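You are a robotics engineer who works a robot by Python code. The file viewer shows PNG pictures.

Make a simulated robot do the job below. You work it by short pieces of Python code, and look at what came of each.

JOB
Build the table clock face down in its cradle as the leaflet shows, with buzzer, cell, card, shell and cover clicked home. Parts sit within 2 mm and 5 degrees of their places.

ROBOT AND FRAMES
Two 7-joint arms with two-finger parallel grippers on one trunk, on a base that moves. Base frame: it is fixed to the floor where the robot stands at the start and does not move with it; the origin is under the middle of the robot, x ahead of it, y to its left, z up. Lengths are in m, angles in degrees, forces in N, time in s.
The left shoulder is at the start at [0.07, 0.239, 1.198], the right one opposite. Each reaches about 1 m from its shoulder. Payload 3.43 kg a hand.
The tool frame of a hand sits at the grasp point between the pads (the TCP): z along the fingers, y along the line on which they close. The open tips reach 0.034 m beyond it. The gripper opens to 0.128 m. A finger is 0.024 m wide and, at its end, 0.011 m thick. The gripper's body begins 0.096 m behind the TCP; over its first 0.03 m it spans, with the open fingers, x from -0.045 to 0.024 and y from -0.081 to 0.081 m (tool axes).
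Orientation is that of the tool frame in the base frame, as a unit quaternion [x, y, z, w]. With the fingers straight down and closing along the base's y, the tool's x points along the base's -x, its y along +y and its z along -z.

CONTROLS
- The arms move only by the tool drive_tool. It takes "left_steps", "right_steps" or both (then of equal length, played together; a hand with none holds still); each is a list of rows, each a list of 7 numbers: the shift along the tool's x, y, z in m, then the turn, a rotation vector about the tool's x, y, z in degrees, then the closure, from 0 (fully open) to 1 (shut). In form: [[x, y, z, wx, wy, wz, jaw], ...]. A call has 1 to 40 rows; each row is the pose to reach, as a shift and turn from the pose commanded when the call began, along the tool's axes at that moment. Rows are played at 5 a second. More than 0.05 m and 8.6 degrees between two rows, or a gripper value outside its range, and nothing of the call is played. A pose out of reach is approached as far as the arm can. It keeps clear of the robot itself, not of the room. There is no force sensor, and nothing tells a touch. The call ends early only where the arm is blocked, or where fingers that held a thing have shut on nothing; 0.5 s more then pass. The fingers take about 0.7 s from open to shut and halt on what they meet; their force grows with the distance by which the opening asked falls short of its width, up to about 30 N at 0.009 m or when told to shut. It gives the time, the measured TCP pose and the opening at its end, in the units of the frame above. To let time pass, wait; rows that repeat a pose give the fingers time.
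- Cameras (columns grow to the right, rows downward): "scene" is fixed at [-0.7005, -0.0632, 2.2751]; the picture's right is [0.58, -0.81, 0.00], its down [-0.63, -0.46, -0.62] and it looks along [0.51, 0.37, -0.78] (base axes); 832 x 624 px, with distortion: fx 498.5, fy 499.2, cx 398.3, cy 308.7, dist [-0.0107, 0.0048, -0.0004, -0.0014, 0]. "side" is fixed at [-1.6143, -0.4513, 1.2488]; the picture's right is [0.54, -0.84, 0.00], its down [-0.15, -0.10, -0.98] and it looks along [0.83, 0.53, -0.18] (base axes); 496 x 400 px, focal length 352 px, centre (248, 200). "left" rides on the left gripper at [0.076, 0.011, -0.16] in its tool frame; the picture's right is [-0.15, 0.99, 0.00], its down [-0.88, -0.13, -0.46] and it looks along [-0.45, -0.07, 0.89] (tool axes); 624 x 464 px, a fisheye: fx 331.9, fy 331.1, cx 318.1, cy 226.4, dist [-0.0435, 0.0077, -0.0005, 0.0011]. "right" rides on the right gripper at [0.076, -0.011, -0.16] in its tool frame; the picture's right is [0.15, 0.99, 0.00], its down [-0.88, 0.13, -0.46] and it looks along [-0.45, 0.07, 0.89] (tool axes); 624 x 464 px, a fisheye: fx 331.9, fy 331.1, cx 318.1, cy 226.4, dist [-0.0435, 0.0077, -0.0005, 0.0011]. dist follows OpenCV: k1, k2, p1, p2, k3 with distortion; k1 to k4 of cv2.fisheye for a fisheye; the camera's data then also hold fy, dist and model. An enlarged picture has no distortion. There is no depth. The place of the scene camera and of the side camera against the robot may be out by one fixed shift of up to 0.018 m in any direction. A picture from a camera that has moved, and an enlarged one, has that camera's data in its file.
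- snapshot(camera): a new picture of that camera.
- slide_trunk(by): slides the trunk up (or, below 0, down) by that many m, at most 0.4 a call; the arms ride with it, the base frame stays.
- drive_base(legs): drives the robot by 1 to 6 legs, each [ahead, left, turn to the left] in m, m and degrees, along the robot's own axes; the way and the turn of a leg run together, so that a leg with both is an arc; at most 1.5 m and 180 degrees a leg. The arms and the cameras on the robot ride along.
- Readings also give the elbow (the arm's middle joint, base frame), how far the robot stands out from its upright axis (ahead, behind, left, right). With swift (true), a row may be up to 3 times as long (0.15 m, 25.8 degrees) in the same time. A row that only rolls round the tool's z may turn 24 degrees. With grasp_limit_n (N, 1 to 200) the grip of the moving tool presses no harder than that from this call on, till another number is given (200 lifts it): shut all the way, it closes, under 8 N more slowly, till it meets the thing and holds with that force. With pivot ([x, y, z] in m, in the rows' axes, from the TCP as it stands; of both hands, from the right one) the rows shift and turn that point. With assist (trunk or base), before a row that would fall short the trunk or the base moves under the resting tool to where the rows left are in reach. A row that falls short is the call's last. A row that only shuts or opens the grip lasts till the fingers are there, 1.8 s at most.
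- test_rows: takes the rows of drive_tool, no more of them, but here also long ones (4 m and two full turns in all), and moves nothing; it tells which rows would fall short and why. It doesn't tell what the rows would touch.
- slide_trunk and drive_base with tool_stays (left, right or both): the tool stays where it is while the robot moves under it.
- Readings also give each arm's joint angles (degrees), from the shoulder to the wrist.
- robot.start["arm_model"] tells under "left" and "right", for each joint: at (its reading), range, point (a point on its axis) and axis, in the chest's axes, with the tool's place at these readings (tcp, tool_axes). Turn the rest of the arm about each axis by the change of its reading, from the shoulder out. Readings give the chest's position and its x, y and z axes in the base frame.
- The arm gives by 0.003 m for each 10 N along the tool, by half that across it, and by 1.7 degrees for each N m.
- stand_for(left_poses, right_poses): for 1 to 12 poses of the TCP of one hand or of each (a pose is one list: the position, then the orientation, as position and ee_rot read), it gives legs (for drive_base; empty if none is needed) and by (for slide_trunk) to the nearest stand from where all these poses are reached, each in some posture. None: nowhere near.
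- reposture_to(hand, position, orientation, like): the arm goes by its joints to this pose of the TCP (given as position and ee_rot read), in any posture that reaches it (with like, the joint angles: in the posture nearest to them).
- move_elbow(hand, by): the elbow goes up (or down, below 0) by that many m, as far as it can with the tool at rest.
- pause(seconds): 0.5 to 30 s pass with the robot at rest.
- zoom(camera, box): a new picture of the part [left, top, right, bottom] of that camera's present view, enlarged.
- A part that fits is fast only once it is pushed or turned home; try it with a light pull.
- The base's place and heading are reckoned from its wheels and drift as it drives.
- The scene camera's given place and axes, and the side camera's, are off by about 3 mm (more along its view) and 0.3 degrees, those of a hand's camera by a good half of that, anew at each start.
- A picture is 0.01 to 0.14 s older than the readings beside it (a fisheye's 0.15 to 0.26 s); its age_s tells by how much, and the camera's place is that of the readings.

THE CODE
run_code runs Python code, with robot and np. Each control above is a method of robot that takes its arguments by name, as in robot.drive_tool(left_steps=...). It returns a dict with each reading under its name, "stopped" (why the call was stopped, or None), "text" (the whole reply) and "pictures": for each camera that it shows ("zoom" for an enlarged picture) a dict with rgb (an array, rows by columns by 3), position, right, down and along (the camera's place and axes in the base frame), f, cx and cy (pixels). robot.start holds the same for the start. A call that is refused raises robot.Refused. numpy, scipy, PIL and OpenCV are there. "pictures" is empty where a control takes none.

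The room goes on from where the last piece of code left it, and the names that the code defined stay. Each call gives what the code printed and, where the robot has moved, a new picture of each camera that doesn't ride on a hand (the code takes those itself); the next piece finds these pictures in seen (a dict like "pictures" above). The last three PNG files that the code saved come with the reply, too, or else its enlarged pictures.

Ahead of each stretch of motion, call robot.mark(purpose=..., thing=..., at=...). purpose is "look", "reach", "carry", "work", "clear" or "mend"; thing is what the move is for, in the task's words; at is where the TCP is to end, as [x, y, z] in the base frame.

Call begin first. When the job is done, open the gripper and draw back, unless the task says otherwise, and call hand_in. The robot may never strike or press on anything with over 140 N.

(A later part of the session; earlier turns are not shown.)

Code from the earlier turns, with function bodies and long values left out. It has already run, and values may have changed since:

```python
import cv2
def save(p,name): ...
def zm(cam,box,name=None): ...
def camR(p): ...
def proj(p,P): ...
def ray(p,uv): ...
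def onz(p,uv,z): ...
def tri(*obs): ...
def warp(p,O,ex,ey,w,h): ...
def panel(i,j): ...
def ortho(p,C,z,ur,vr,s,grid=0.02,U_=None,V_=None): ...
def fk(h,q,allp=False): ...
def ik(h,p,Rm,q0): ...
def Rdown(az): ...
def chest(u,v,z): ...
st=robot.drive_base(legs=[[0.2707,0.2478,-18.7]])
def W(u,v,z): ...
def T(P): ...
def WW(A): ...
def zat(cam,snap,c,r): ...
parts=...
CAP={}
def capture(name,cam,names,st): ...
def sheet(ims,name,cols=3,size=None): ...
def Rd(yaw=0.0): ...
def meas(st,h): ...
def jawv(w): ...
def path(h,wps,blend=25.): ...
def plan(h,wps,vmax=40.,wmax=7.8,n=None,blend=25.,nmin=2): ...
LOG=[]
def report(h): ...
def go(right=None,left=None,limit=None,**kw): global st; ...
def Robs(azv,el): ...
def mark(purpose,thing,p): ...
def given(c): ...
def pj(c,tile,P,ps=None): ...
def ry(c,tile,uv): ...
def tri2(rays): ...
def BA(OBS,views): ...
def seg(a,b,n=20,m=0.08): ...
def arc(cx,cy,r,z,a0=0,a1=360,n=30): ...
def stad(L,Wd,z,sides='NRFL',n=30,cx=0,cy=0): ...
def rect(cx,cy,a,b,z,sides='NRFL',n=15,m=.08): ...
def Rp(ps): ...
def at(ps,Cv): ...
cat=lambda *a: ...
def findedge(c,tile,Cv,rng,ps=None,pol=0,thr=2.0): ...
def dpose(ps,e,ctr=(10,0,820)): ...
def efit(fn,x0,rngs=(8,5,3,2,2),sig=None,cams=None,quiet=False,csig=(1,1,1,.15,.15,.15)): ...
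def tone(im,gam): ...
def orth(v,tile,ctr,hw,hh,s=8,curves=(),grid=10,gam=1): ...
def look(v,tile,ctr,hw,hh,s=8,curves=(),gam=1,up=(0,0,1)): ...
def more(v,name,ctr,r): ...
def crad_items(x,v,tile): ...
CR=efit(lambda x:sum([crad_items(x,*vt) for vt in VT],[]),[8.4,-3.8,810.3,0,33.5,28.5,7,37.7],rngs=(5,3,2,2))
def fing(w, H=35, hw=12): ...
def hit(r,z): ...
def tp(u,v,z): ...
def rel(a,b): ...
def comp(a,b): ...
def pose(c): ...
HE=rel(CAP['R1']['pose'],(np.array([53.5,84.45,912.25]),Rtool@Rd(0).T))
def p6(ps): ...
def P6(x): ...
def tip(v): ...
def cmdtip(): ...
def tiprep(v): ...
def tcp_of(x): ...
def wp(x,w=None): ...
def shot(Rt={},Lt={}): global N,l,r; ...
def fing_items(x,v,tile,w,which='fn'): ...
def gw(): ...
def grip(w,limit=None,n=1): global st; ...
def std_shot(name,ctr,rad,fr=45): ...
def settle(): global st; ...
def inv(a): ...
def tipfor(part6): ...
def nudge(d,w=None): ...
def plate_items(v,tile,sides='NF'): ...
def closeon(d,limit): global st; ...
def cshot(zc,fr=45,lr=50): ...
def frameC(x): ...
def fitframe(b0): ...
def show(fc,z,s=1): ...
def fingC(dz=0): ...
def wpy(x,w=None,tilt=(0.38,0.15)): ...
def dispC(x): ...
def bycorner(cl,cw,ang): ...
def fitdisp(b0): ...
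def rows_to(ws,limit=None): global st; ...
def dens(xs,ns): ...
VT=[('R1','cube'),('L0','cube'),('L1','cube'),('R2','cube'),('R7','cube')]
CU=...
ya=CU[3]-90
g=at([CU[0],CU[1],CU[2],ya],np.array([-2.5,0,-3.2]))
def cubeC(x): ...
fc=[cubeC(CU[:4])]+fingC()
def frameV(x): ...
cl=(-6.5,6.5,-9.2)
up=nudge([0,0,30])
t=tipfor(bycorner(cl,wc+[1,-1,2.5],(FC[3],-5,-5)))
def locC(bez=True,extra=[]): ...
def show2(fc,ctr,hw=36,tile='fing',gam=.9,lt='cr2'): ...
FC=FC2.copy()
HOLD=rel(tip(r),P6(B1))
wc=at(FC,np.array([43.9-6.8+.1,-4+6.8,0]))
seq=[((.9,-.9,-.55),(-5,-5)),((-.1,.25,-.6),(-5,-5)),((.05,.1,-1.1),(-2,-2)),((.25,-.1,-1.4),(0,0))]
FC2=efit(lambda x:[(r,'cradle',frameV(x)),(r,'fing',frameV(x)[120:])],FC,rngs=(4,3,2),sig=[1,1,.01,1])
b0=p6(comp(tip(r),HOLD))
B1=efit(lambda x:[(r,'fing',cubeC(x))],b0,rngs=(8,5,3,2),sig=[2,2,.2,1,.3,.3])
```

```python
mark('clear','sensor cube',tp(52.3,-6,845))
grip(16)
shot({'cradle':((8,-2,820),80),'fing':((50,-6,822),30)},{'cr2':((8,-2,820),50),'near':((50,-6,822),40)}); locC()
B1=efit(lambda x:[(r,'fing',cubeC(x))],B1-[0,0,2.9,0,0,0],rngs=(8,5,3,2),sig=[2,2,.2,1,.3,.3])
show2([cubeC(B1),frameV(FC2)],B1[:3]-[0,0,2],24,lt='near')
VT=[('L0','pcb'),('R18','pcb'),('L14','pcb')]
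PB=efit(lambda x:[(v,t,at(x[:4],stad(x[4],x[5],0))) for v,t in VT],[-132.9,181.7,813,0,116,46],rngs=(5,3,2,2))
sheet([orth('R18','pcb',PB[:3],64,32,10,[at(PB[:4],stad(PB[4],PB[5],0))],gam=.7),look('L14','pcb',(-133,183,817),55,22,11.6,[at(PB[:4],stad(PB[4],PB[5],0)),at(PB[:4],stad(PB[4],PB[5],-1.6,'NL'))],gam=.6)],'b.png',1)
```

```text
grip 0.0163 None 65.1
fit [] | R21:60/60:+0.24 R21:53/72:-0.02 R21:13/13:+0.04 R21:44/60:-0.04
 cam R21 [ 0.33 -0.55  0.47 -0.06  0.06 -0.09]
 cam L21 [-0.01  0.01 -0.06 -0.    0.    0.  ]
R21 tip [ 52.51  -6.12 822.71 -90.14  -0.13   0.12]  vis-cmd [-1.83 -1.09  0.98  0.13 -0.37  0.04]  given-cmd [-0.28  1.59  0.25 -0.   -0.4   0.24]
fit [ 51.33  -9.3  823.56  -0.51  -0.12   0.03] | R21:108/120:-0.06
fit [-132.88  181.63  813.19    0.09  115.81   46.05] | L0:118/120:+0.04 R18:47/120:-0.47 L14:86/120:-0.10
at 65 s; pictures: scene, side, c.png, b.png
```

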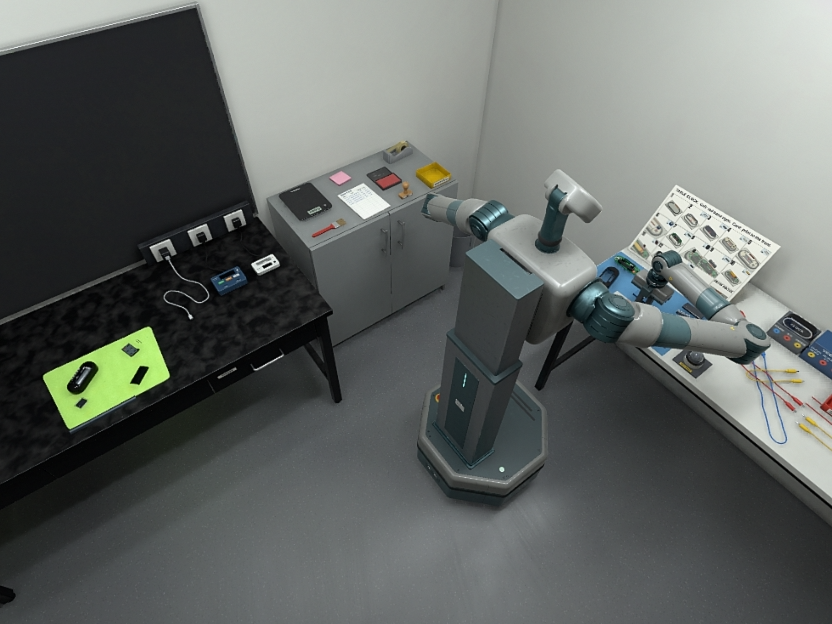

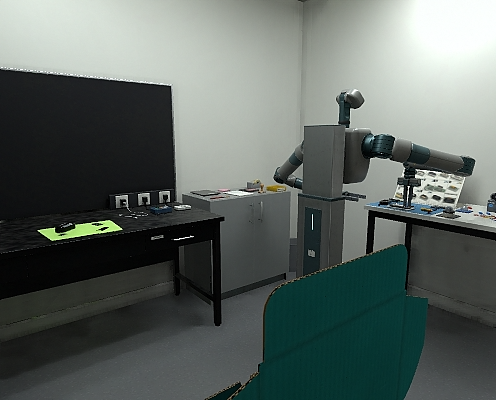

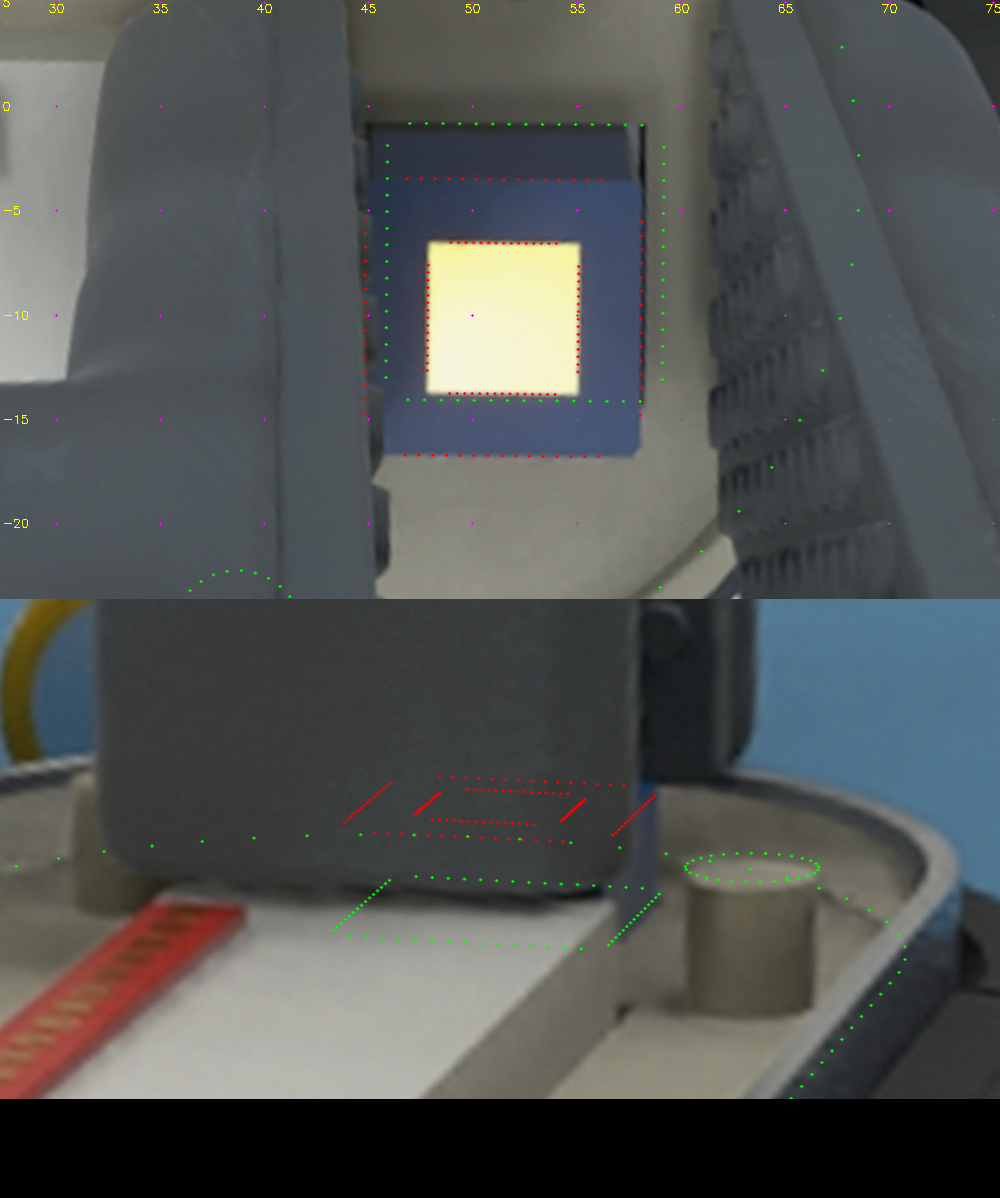

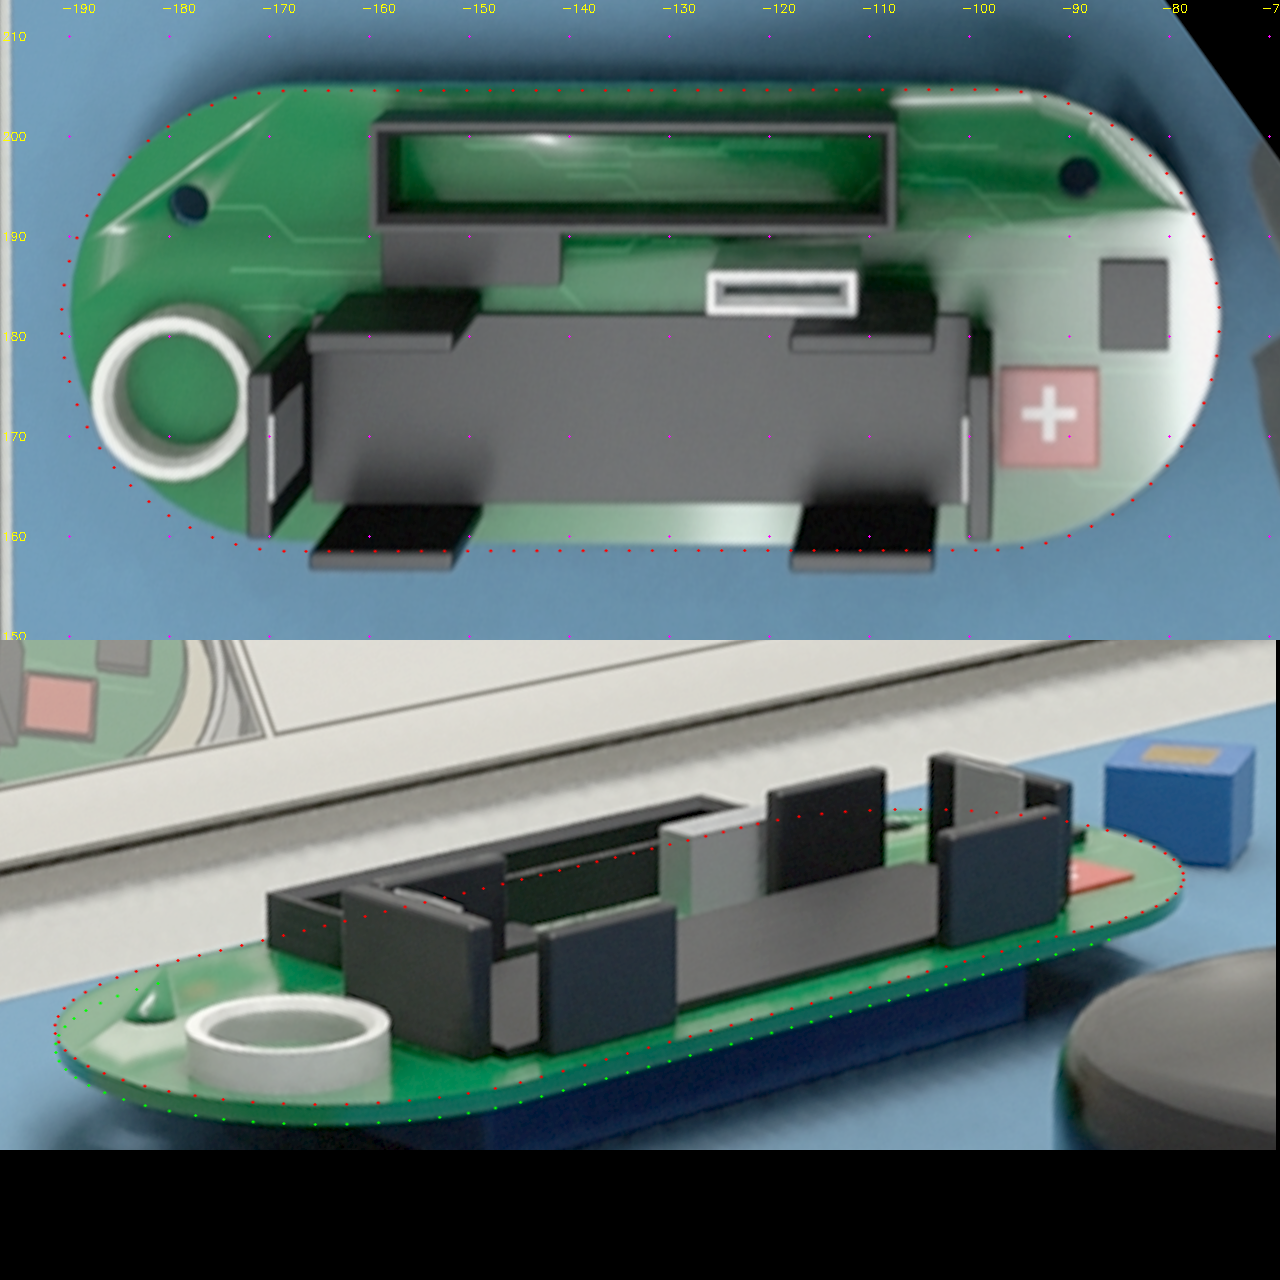

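```python
HE=comp(HE,(np.array([0,0,.55]),np.eye(3)))
OFF=np.array([-2.1,-0.3,0.9,0.05,-.08,-.03])
mark('reach','circuit board',tp(PB[0],PB[1],810.8))
go(right=[nudge([0,0,20]),nudge([-15,15,32,10],25),wp((PB[0],PB[1],848,-3),57),wp((PB[0],PB[1],810.8,PB[3]),57)],vmax=35,blend=10); settle()
shot({'pcb':((-133,182,815),66),'pcbM':((-128,182,815),40),'shell':parts['shell']},{'cr2':((8,-2,816),50),'pcb':((-133,183,815),58)})
def pcbC(x): return cat(at(x,stad(115.85,46.05,0)),at(x,arc(-46,11,2.05,0)),at(x,arc(44,14,2.05,0)))
efit(lambda x:[(r,'pcb',pcbC(PB[:4]))],[],rngs=(10,8,5,3,2),cams=[r],csig=(2,2,.7,.15,.15,.15))
efit(lambda x:crad_items(CR,l,'cr2')[2:3]+[(l,'pcb',at(PB[:4],stad(115.85,46.05,0)))],[],rngs=(3,2),cams=[l],csig=(.2,.2,.2,.02,.02,.02))
tiprep(r)
fc=[pcbC(PB[:4])]+fingC()
sheet([orth(r,'pcb',PB[:3],64,32,9,fc,gam=.7),look(l,'pcb',(-133,183,815),50,20,11.5,fc,gam=.7),look(l,'cr2',(8,-4,820),45,20,12.8,gam=.7)],'c.png',1)
```

```text
right cmd [-130.77  181.89  842.9 ] meas-cmd [-2.5 -0.3 13.9] [-1.16  0.04 -0.17] w 0.0566 q [80.0, 6.5, -89.2, 65.9, -98.0, 85.9, -30.3]
t 68.9 rows 16
fit [] | R22:55/180:+0.04
 cam R22 [ 1.02  0.74  0.71  0.03 -0.09  0.07]
fit [] | L22:28/58:+0.35 L22:66/120:-0.20
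 cam L22 [ 0.08 -0.25  0.09  0.    0.   -0.02]
R22 tip [-131.57  182.57  811.63    0.16    0.03   -0.09]  vis-cmd [-0.79  0.64  1.73  0.12 -0.05 -0.12]  given-cmd [-2.62 -1.22 12.4  -0.02 -1.59  0.07]
at 69 s; pictures: scene, side, c.png
```

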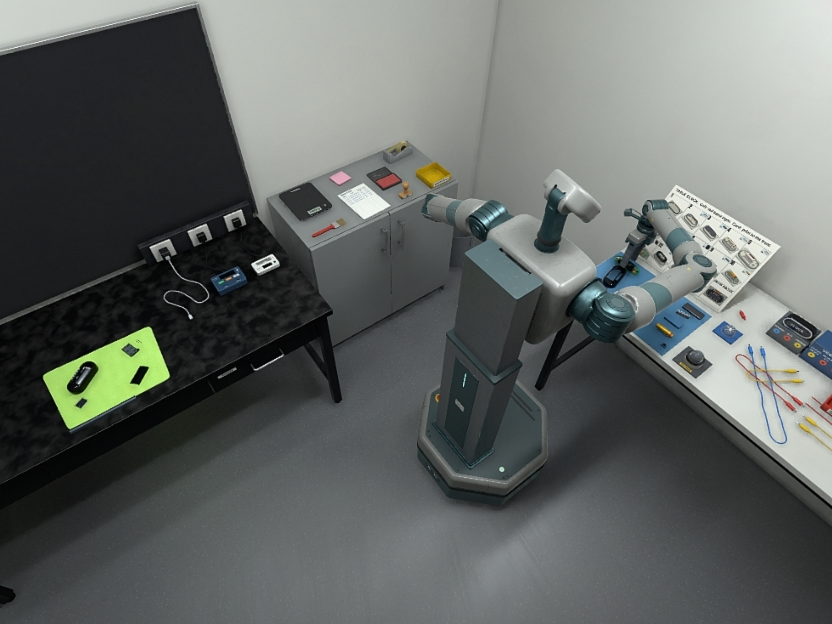

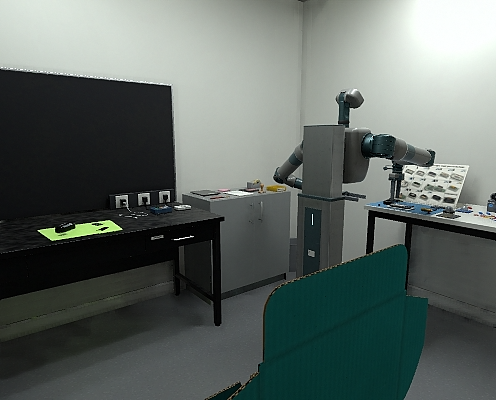

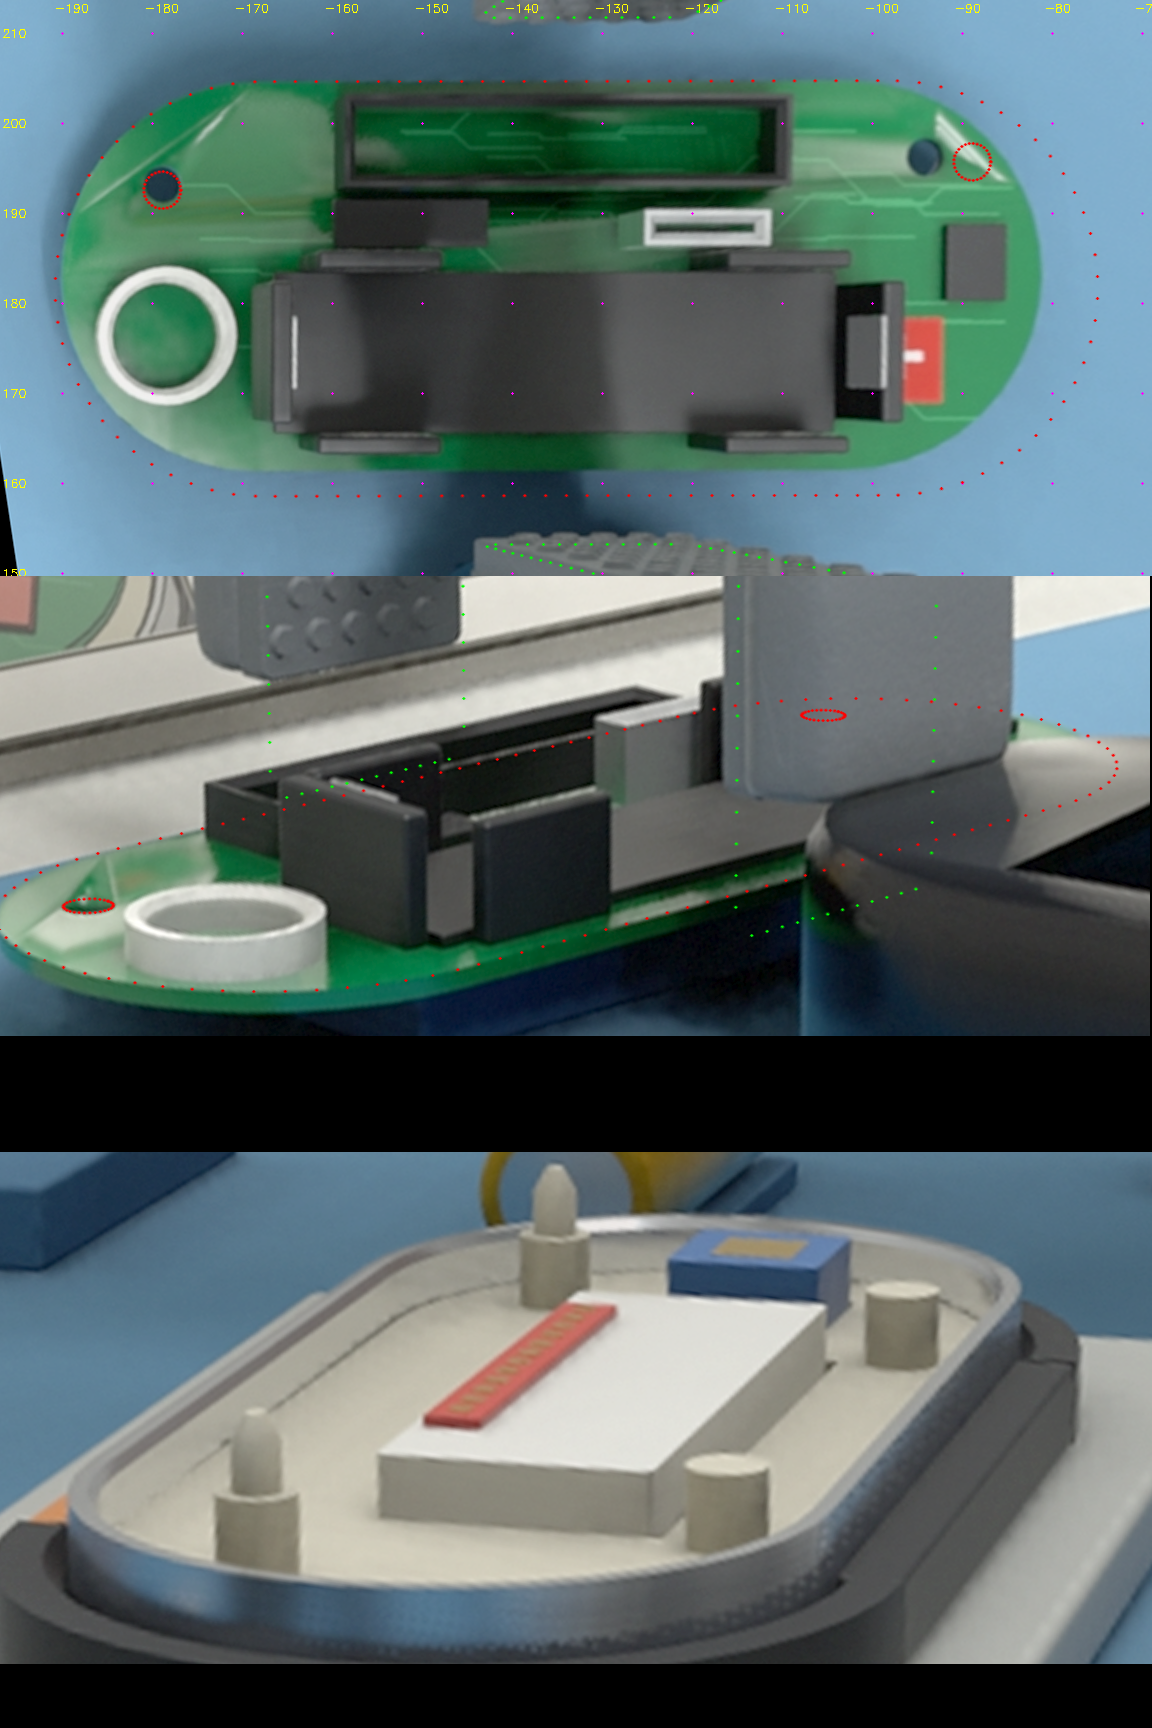

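```python
print(LOG[-1][1]['text']); print(st['text'])
z1=zm('side',[320,110,470,230]); z2=zm('scene',[570,190,730,330])
sheet([z1,z2,CAP[l]['snap'],CAP[r]['snap']],'a.png',2)
```

```text
time: 68.9
left_position: [0.7728, 0.2028, 0.8398]
left_ee_rot: [-0.494, 0.538, -0.462, -0.503]
left_gripper_width: 0.1279
left_joint angles: [14.9, 60.1, -53.5, 113.0, -20.5, 30.5, -117.4]
left_elbow: [0.6463, 0.7166, 0.9763]
right_position: [0.9651, -0.0031, 0.8568]
right_ee_rot: [0.815, 0.58, -0.005, -0.008]
right_gripper_width: 0.0566
right_joint angles: [80.0, 6.5, -89.2, 65.9, -98.0, 85.9, -30.3]
right_elbow: [0.6899, -0.1994, 1.1247]
right joints allow a turn about the tool's z of: [220.0, -140.0]
trunk travel left (down, up): [-0.678, 0.262]
robot x, y, heading: [0.3109, 0.201, -19.0]
stands out: [0.755, 0.299, 0.684, 0.326]
chest position: [0.3103, 0.2028, 1.1981]
chest axes: [[0.9453, -0.3263, -0.0012], [0.3263, 0.9453, -0.0013], [0.0016, 0.0009, 1.0]]
time: 69.4
left_position: [0.7728, 0.2028, 0.8398]
left_ee_rot: [-0.494, 0.538, -0.462, -0.503]
left_gripper_width: 0.1279
left_joint angles: [15.0, 60.1, -53.5, 113.1, -20.5, 30.5, -117.3]
left_elbow: [0.6445, 0.716, 0.9736]
right_position: [0.9652, -0.003, 0.8566]
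right_ee_rot: [0.815, 0.58, -0.005, -0.009]
right_gripper_width: 0.0566
right_joint angles: [80.0, 6.4, -89.1, 65.7, -97.8, 86.1, -30.6]
right_elbow: [0.692, -0.1979, 1.1232]
trunk travel left (down, up): [-0.678, 0.262]
robot x, y, heading: [0.3109, 0.201, -19.0]
stands out: [0.755, 0.299, 0.684, 0.326]
chest position: [0.3104, 0.2028, 1.1979]
chest axes: [[0.9453, -0.3263, -0.0012], [0.3263, 0.9453, -0.0013], [0.0016, 0.0009, 1.0]]
at 69 s; pictures: a.png
```

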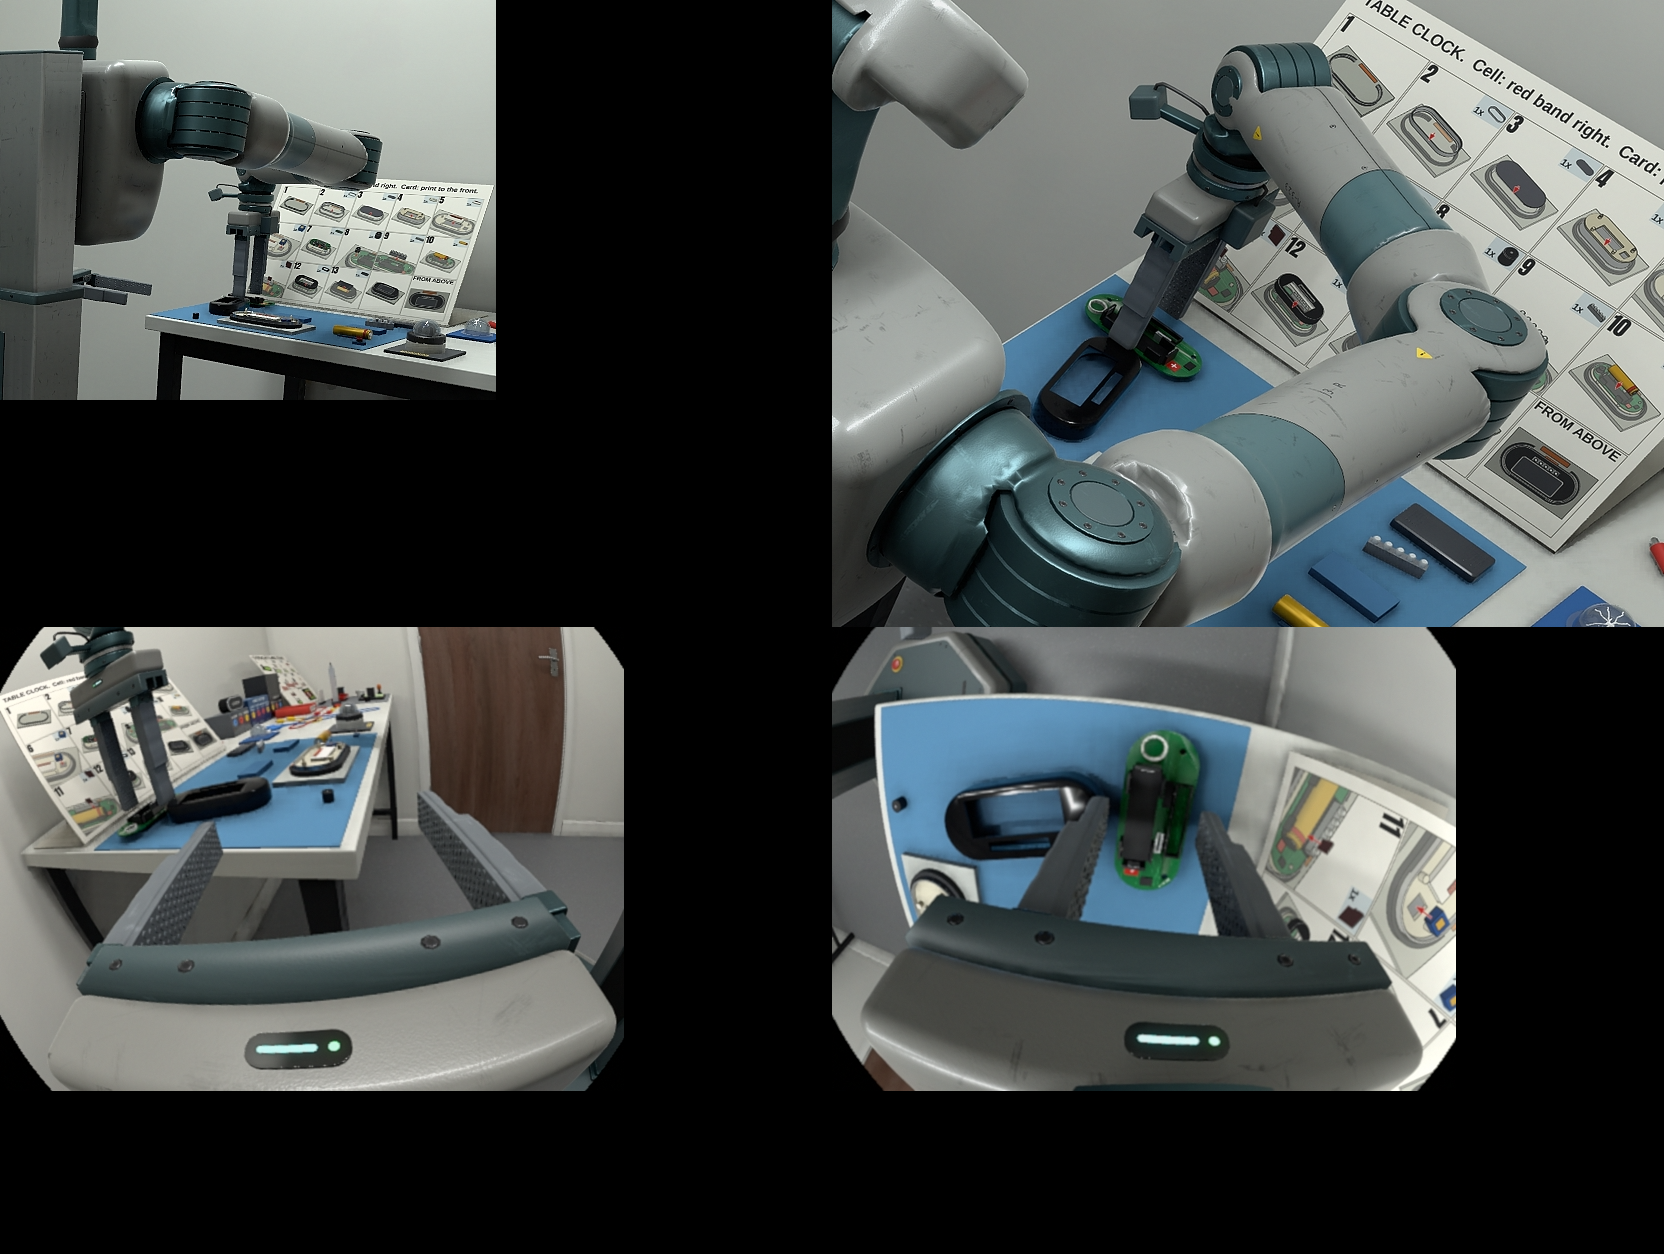

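```python
ims=[]
for k in (1,4,7,11,14,15,16,17,18,19,21,22):
    im=cv2.resize(CAP['L%d'%k]['snap']['rgb'][120:230,110:350],None,fx=2,fy=2,interpolation=cv2.INTER_CUBIC).copy(); cv2.putText(im,'%d t=%s'%(k,CAP['L%d'%k]['st']['time']),(5,20),0,.6,(255,0,0),2); cv2.line(im,(140,0),(140,220),(255,255,0),1); cv2.line(im,(370,0),(370,220),(255,255,0),1); ims.append(im)
sheet(ims,'a.png',3)
CAP[r].pop('pose'); CAP[r].pop('prior')
sheet([orth(v,'shell',(-133,75,823),55,85,4,gam=.7) for v in('L0','R0',r)],'b.png',3)
```

```text
at 69 s; pictures: a.png, b.png
```

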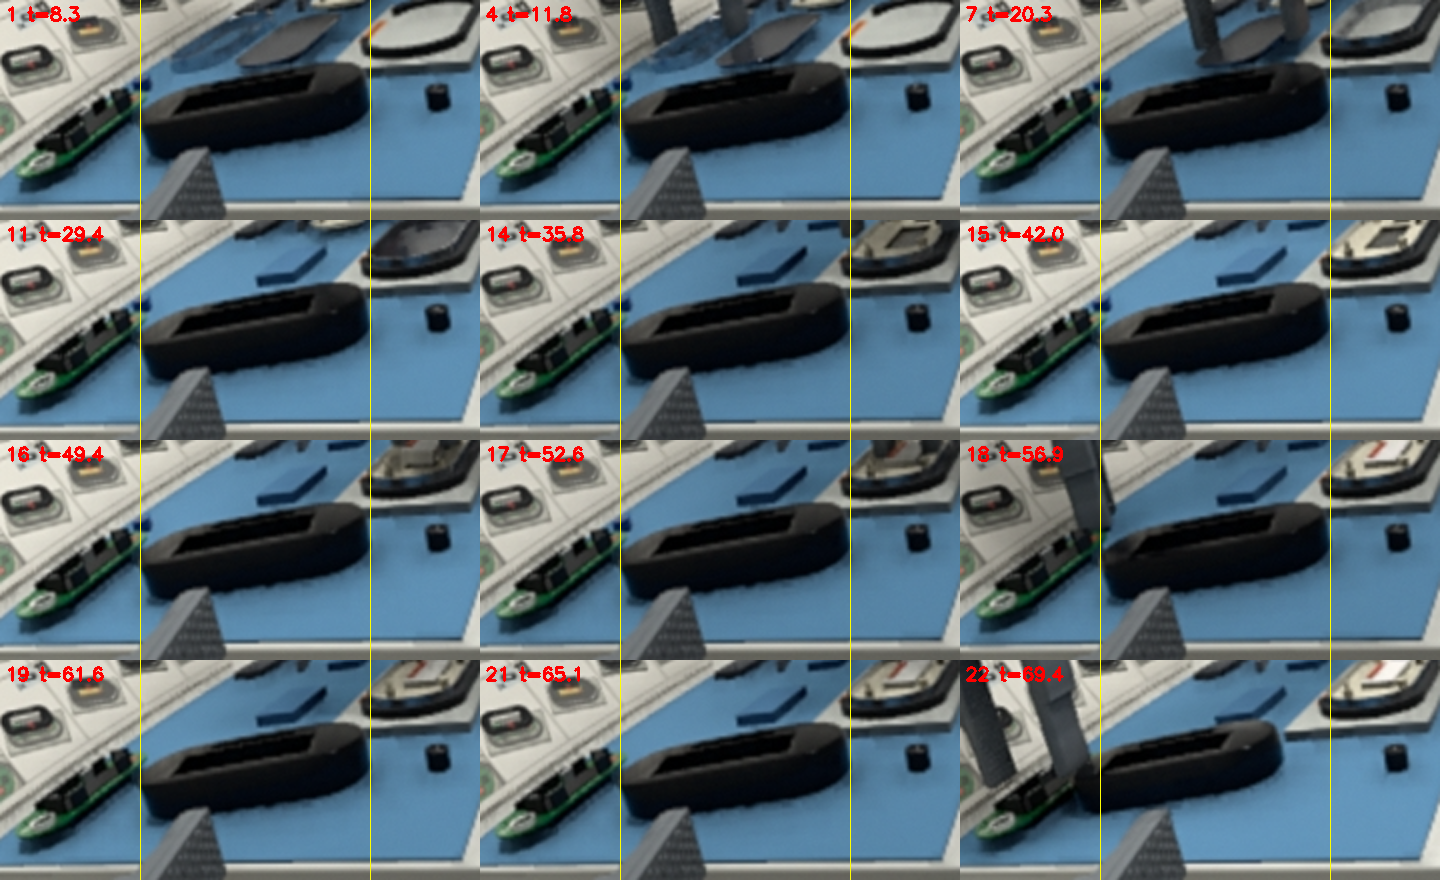

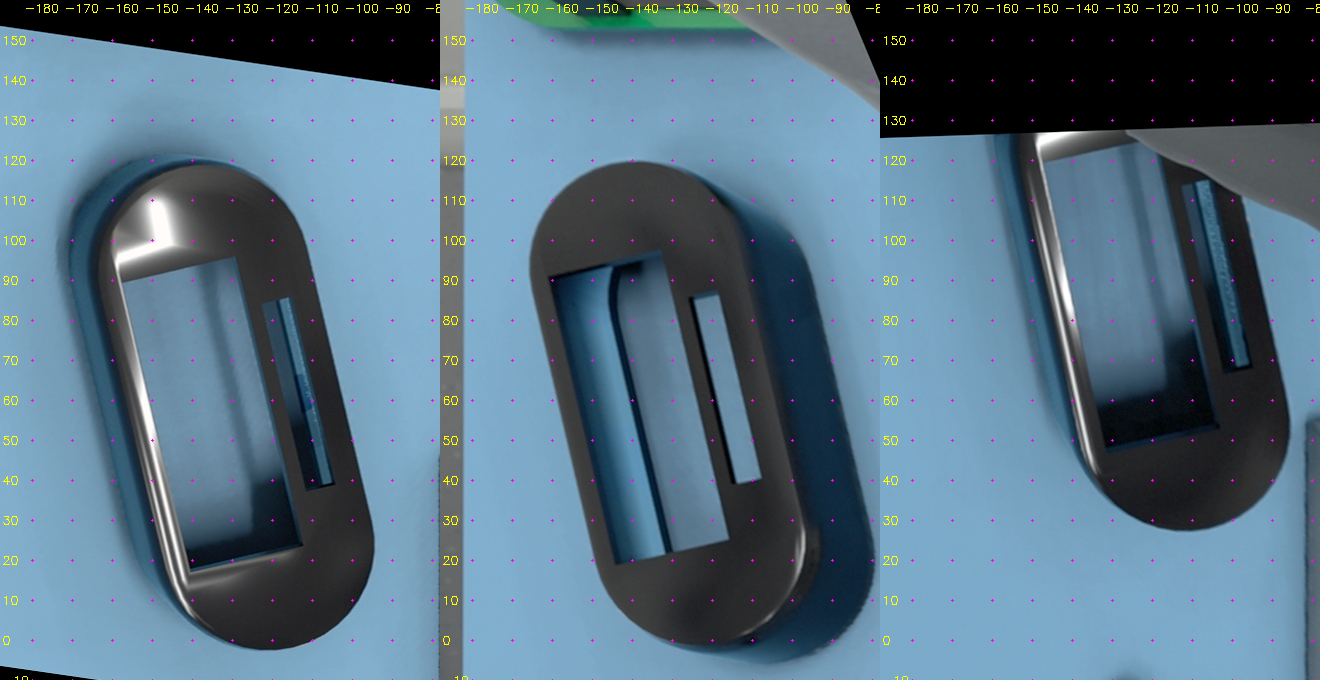

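```python
mark('mend','circuit board',tp(-133,172.5,831))
OFF=np.array([-2.0,-1.0,0.9,0.05,-.08,-.03])
go(right=[nudge([0,0,36]),wp((-133,172.5,846,-85),82),wp((-133,172.5,831,-90+PB[3]),82)],vmax=25,blend=6); settle()
shot({'pcb':((-133,182,815),66),'pcbM':((-128,188,815),40),'shell':((-123,90,823),75)},{'cr2':((8,-2,816),50),'pcb':((-133,183,815),58),'shell':((-123,88,815),68)})
efit(lambda x:[(r,'pcb',pcbC(PB[:4]))],[],rngs=(10,8,5,3,2),cams=[r],csig=(2,2,.7,.15,.15,.15))
efit(lambda x:crad_items(CR,l,'cr2')[2:3]+[(l,'pcb',at(PB[:4],stad(115.85,46.05,0)))],[],rngs=(5,3,2),cams=[l],csig=(.5,.5,.5,.03,.03,.03))
tiprep(r)
fc=[pcbC(PB[:4]),at(PB[:4],rect(0,-9.1,70,15.5,12,'LR'))]+fingC()
sheet([orth(r,'pcb',PB[:3],64,38,9,fc,gam=.7),look(l,'pcb',(-133,183,820),50,20,11.5,fc,gam=.7),look(l,'shell',(-123,88,815),70,22,8.2,gam=.6)],'c.png',1)
```

```text
right cmd [-130.98  173.45  863.1 ] meas-cmd [ 0.1 -1.8  1.2] [-0.19 -0.05  0.09] w 0.0829 q [78.5, 8.0, -85.6, 70.8, -101.6, 88.8, 62.2]
t 73.1 rows 16
fit [] | R23:140/180:-0.05
 cam R23 [ 0.39 -0.95 -0.26 -0.02  0.12  0.38]
fit [] | L23:55/58:-0.05 L23:64/120:-0.12
 cam L23 [-0.35  0.36 -0.04 -0.02 -0.    0.02]
R23 tip [-132.51  171.58  830.74  -89.53   -0.02    0.12]  vis-cmd [-1.51 -1.92  0.64  0.43 -0.1   0.09]  given-cmd [ 1.31 -0.6  -0.88  0.39 -0.37  0.14]
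at 74 s; pictures: scene, side
```

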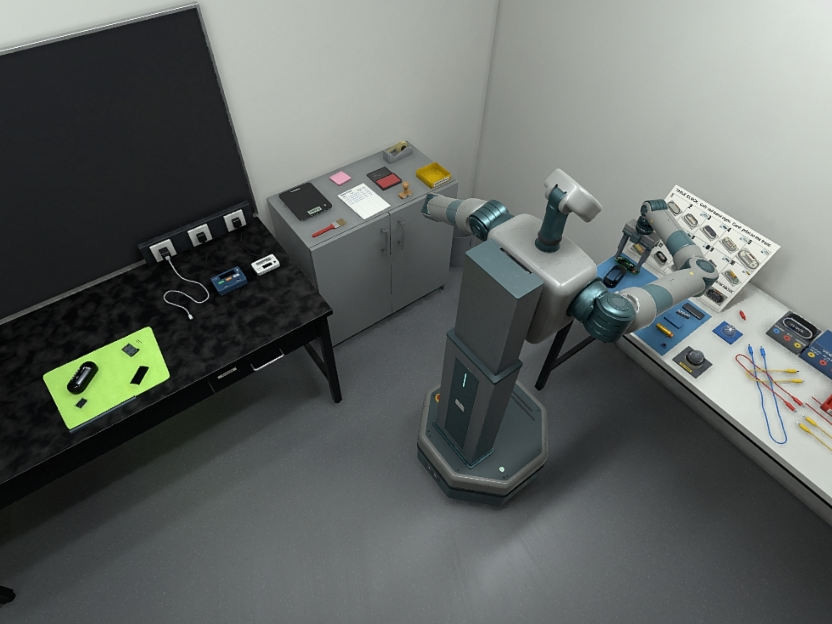

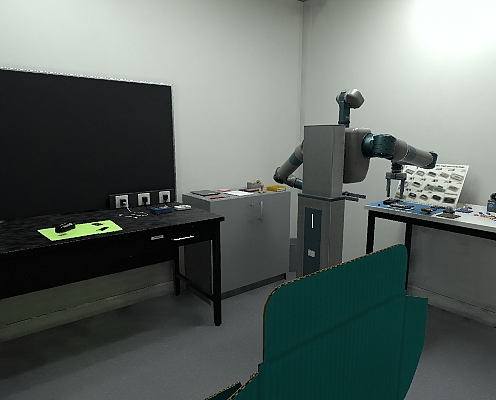

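```python
sheet([orth(r,'pcb',PB[:3],64,38,9,fc,gam=.7),look(l,'pcb',(-133,183,820),50,20,11.5,fc,gam=.7)],'a.png',1)
sheet([look(l,'shell',(-123,88,815),70,22,8.2,gam=.6),CAP[r]['snap']],'b.png',1)
```

```text
at 74 s; pictures: a.png, b.png
```

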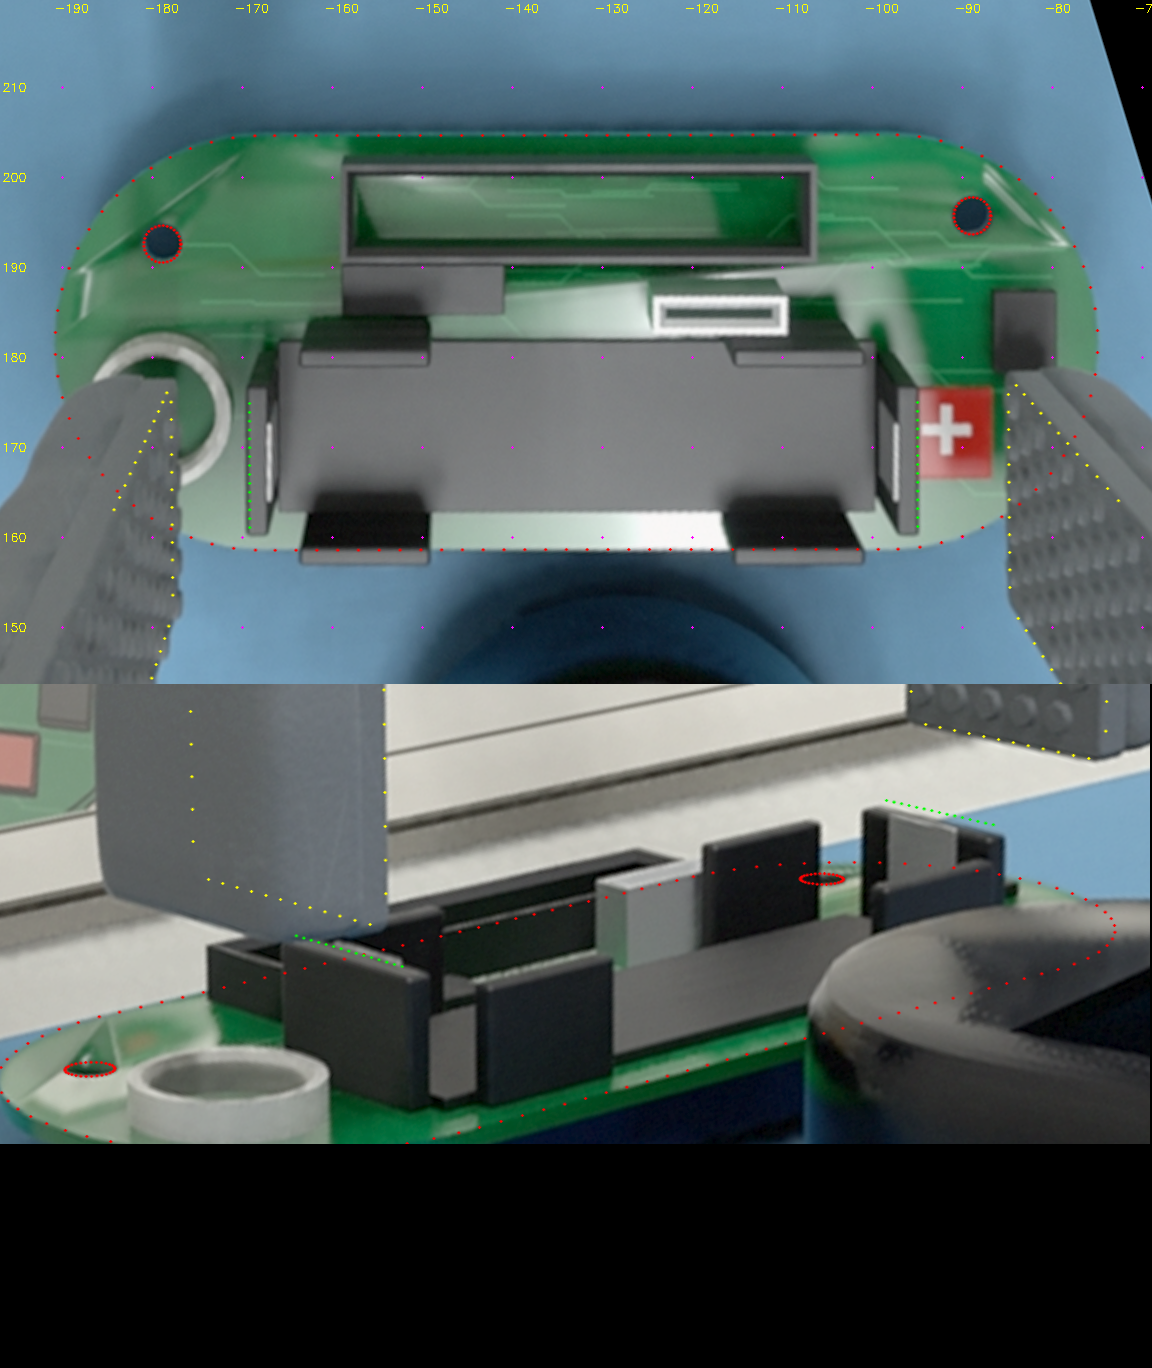

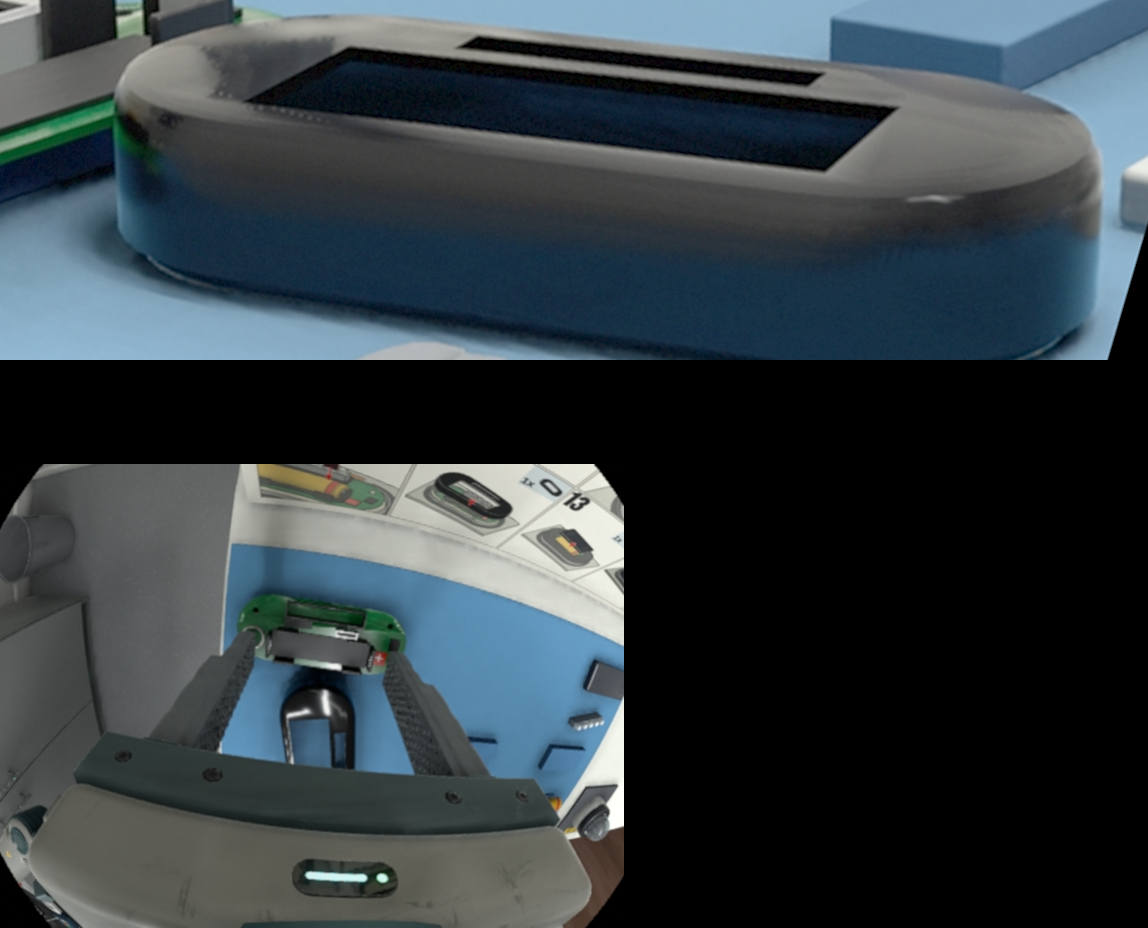

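```python
OFF=p6(tip(r))-p6(cmdtip())
mark('reach','circuit board',tp(-132.9,173.5,818.6))
g=np.array([-132.88,173.5,818.6,-90+PB[3],0,0])
go(right=[wp(g,78)],vmax=10)
closeon([0,0,0],15)
assert 67<gw()<72
HOLD=rel(P6(g),P6(PB[:4]))
FC=np.array([7.9,-4.55,818.14,-.3])
mark('carry','circuit board',tp(8,-12.6,831))
up=nudge([0,0,36]); OFF=np.array([-1.9,-0.9,1.2,0.18,-0.35,0.0]); t=tipfor([FC[0],FC[1],834,FC[3],0,0])
go(right=[up,wp(t+[0,0,16,0,0,0]),wp(t)],vmax=28,blend=9); settle()
shot({'cradle':((8,-2,824),78),'hL':((-38,6,830),20),'hR':((52,9,830),20)},{'cr2':((8,-2,824),50)}); locC()
b0=p6(comp(tip(r),HOLD)); print(b0)
def fitpcb(b0): return efit(lambda x:[(r,'cradle',pcbC(x)),(l,'cr2',at(x,stad(115.85,46.05,0)))],b0,rngs=(6,4,3,2),sig=[2,2,2,1,.5,.5])
B1=fitpcb(b0)
def pins(x,z=12,rr=.7): return cat(at(x,arc(-46,11,rr,z,n=12)),at(x,arc(44,14,rr,z,n=12)))
fc=[pcbC(B1),pins(FC)]
show(fc,B1[2])
sheet([orth(r,'hL',(-38,6,830),8,8,30,fc,grid=2),orth(r,'hR',(52,9,830),8,8,30,fc,grid=2)],'b.png',2)
```

```text
right cmd [-131.42  175.36  850.96] meas-cmd [-2.1  0.   3.3] [-0.02 -0.37  0.11] w 0.0768 q [77.9, 7.4, -86.2, 69.7, -102.5, 88.0, 62.3]
t 75.2 rows 4
grip 0.0705 None 76.1
right cmd [  9.75 -11.98 871.21] meas-cmd [ 1.  -0.5  1.7] [-0.01  0.06 -0.22] w 0.0705 q [74.5, 34.7, -85.5, 120.7, -103.6, 92.6, 85.8]
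t 79.3 rows 14
fit [] | R24:57/60:+0.09 R24:58/74:+0.06 R24:11/11:+0.12 R24:50/60:-0.17
 cam R24 [ 0.85 -0.27 -0.31  0.   -0.02 -0.15]
 cam L24 [ 0.05 -0.07  0.07  0.   -0.01 -0.01]
R24 tip [  8.57 -12.98 839.1  -90.45   0.    -0.02]  vis-cmd [-1.18 -1.2   0.89  0.03 -0.35 -0.02]  given-cmd [-0.83 -0.79  0.33 -0.17 -0.12  0.26]
[  8.6448  -4.8485 833.6928  -0.4549   0.0018  -0.0218]
fit [  8.73  -5.41 832.9   -0.55  -0.03   0.16] | R24:142/180:+0.09 L24:77/120:-0.03
at 80 s; pictures: scene, side, c.png, b.png
```

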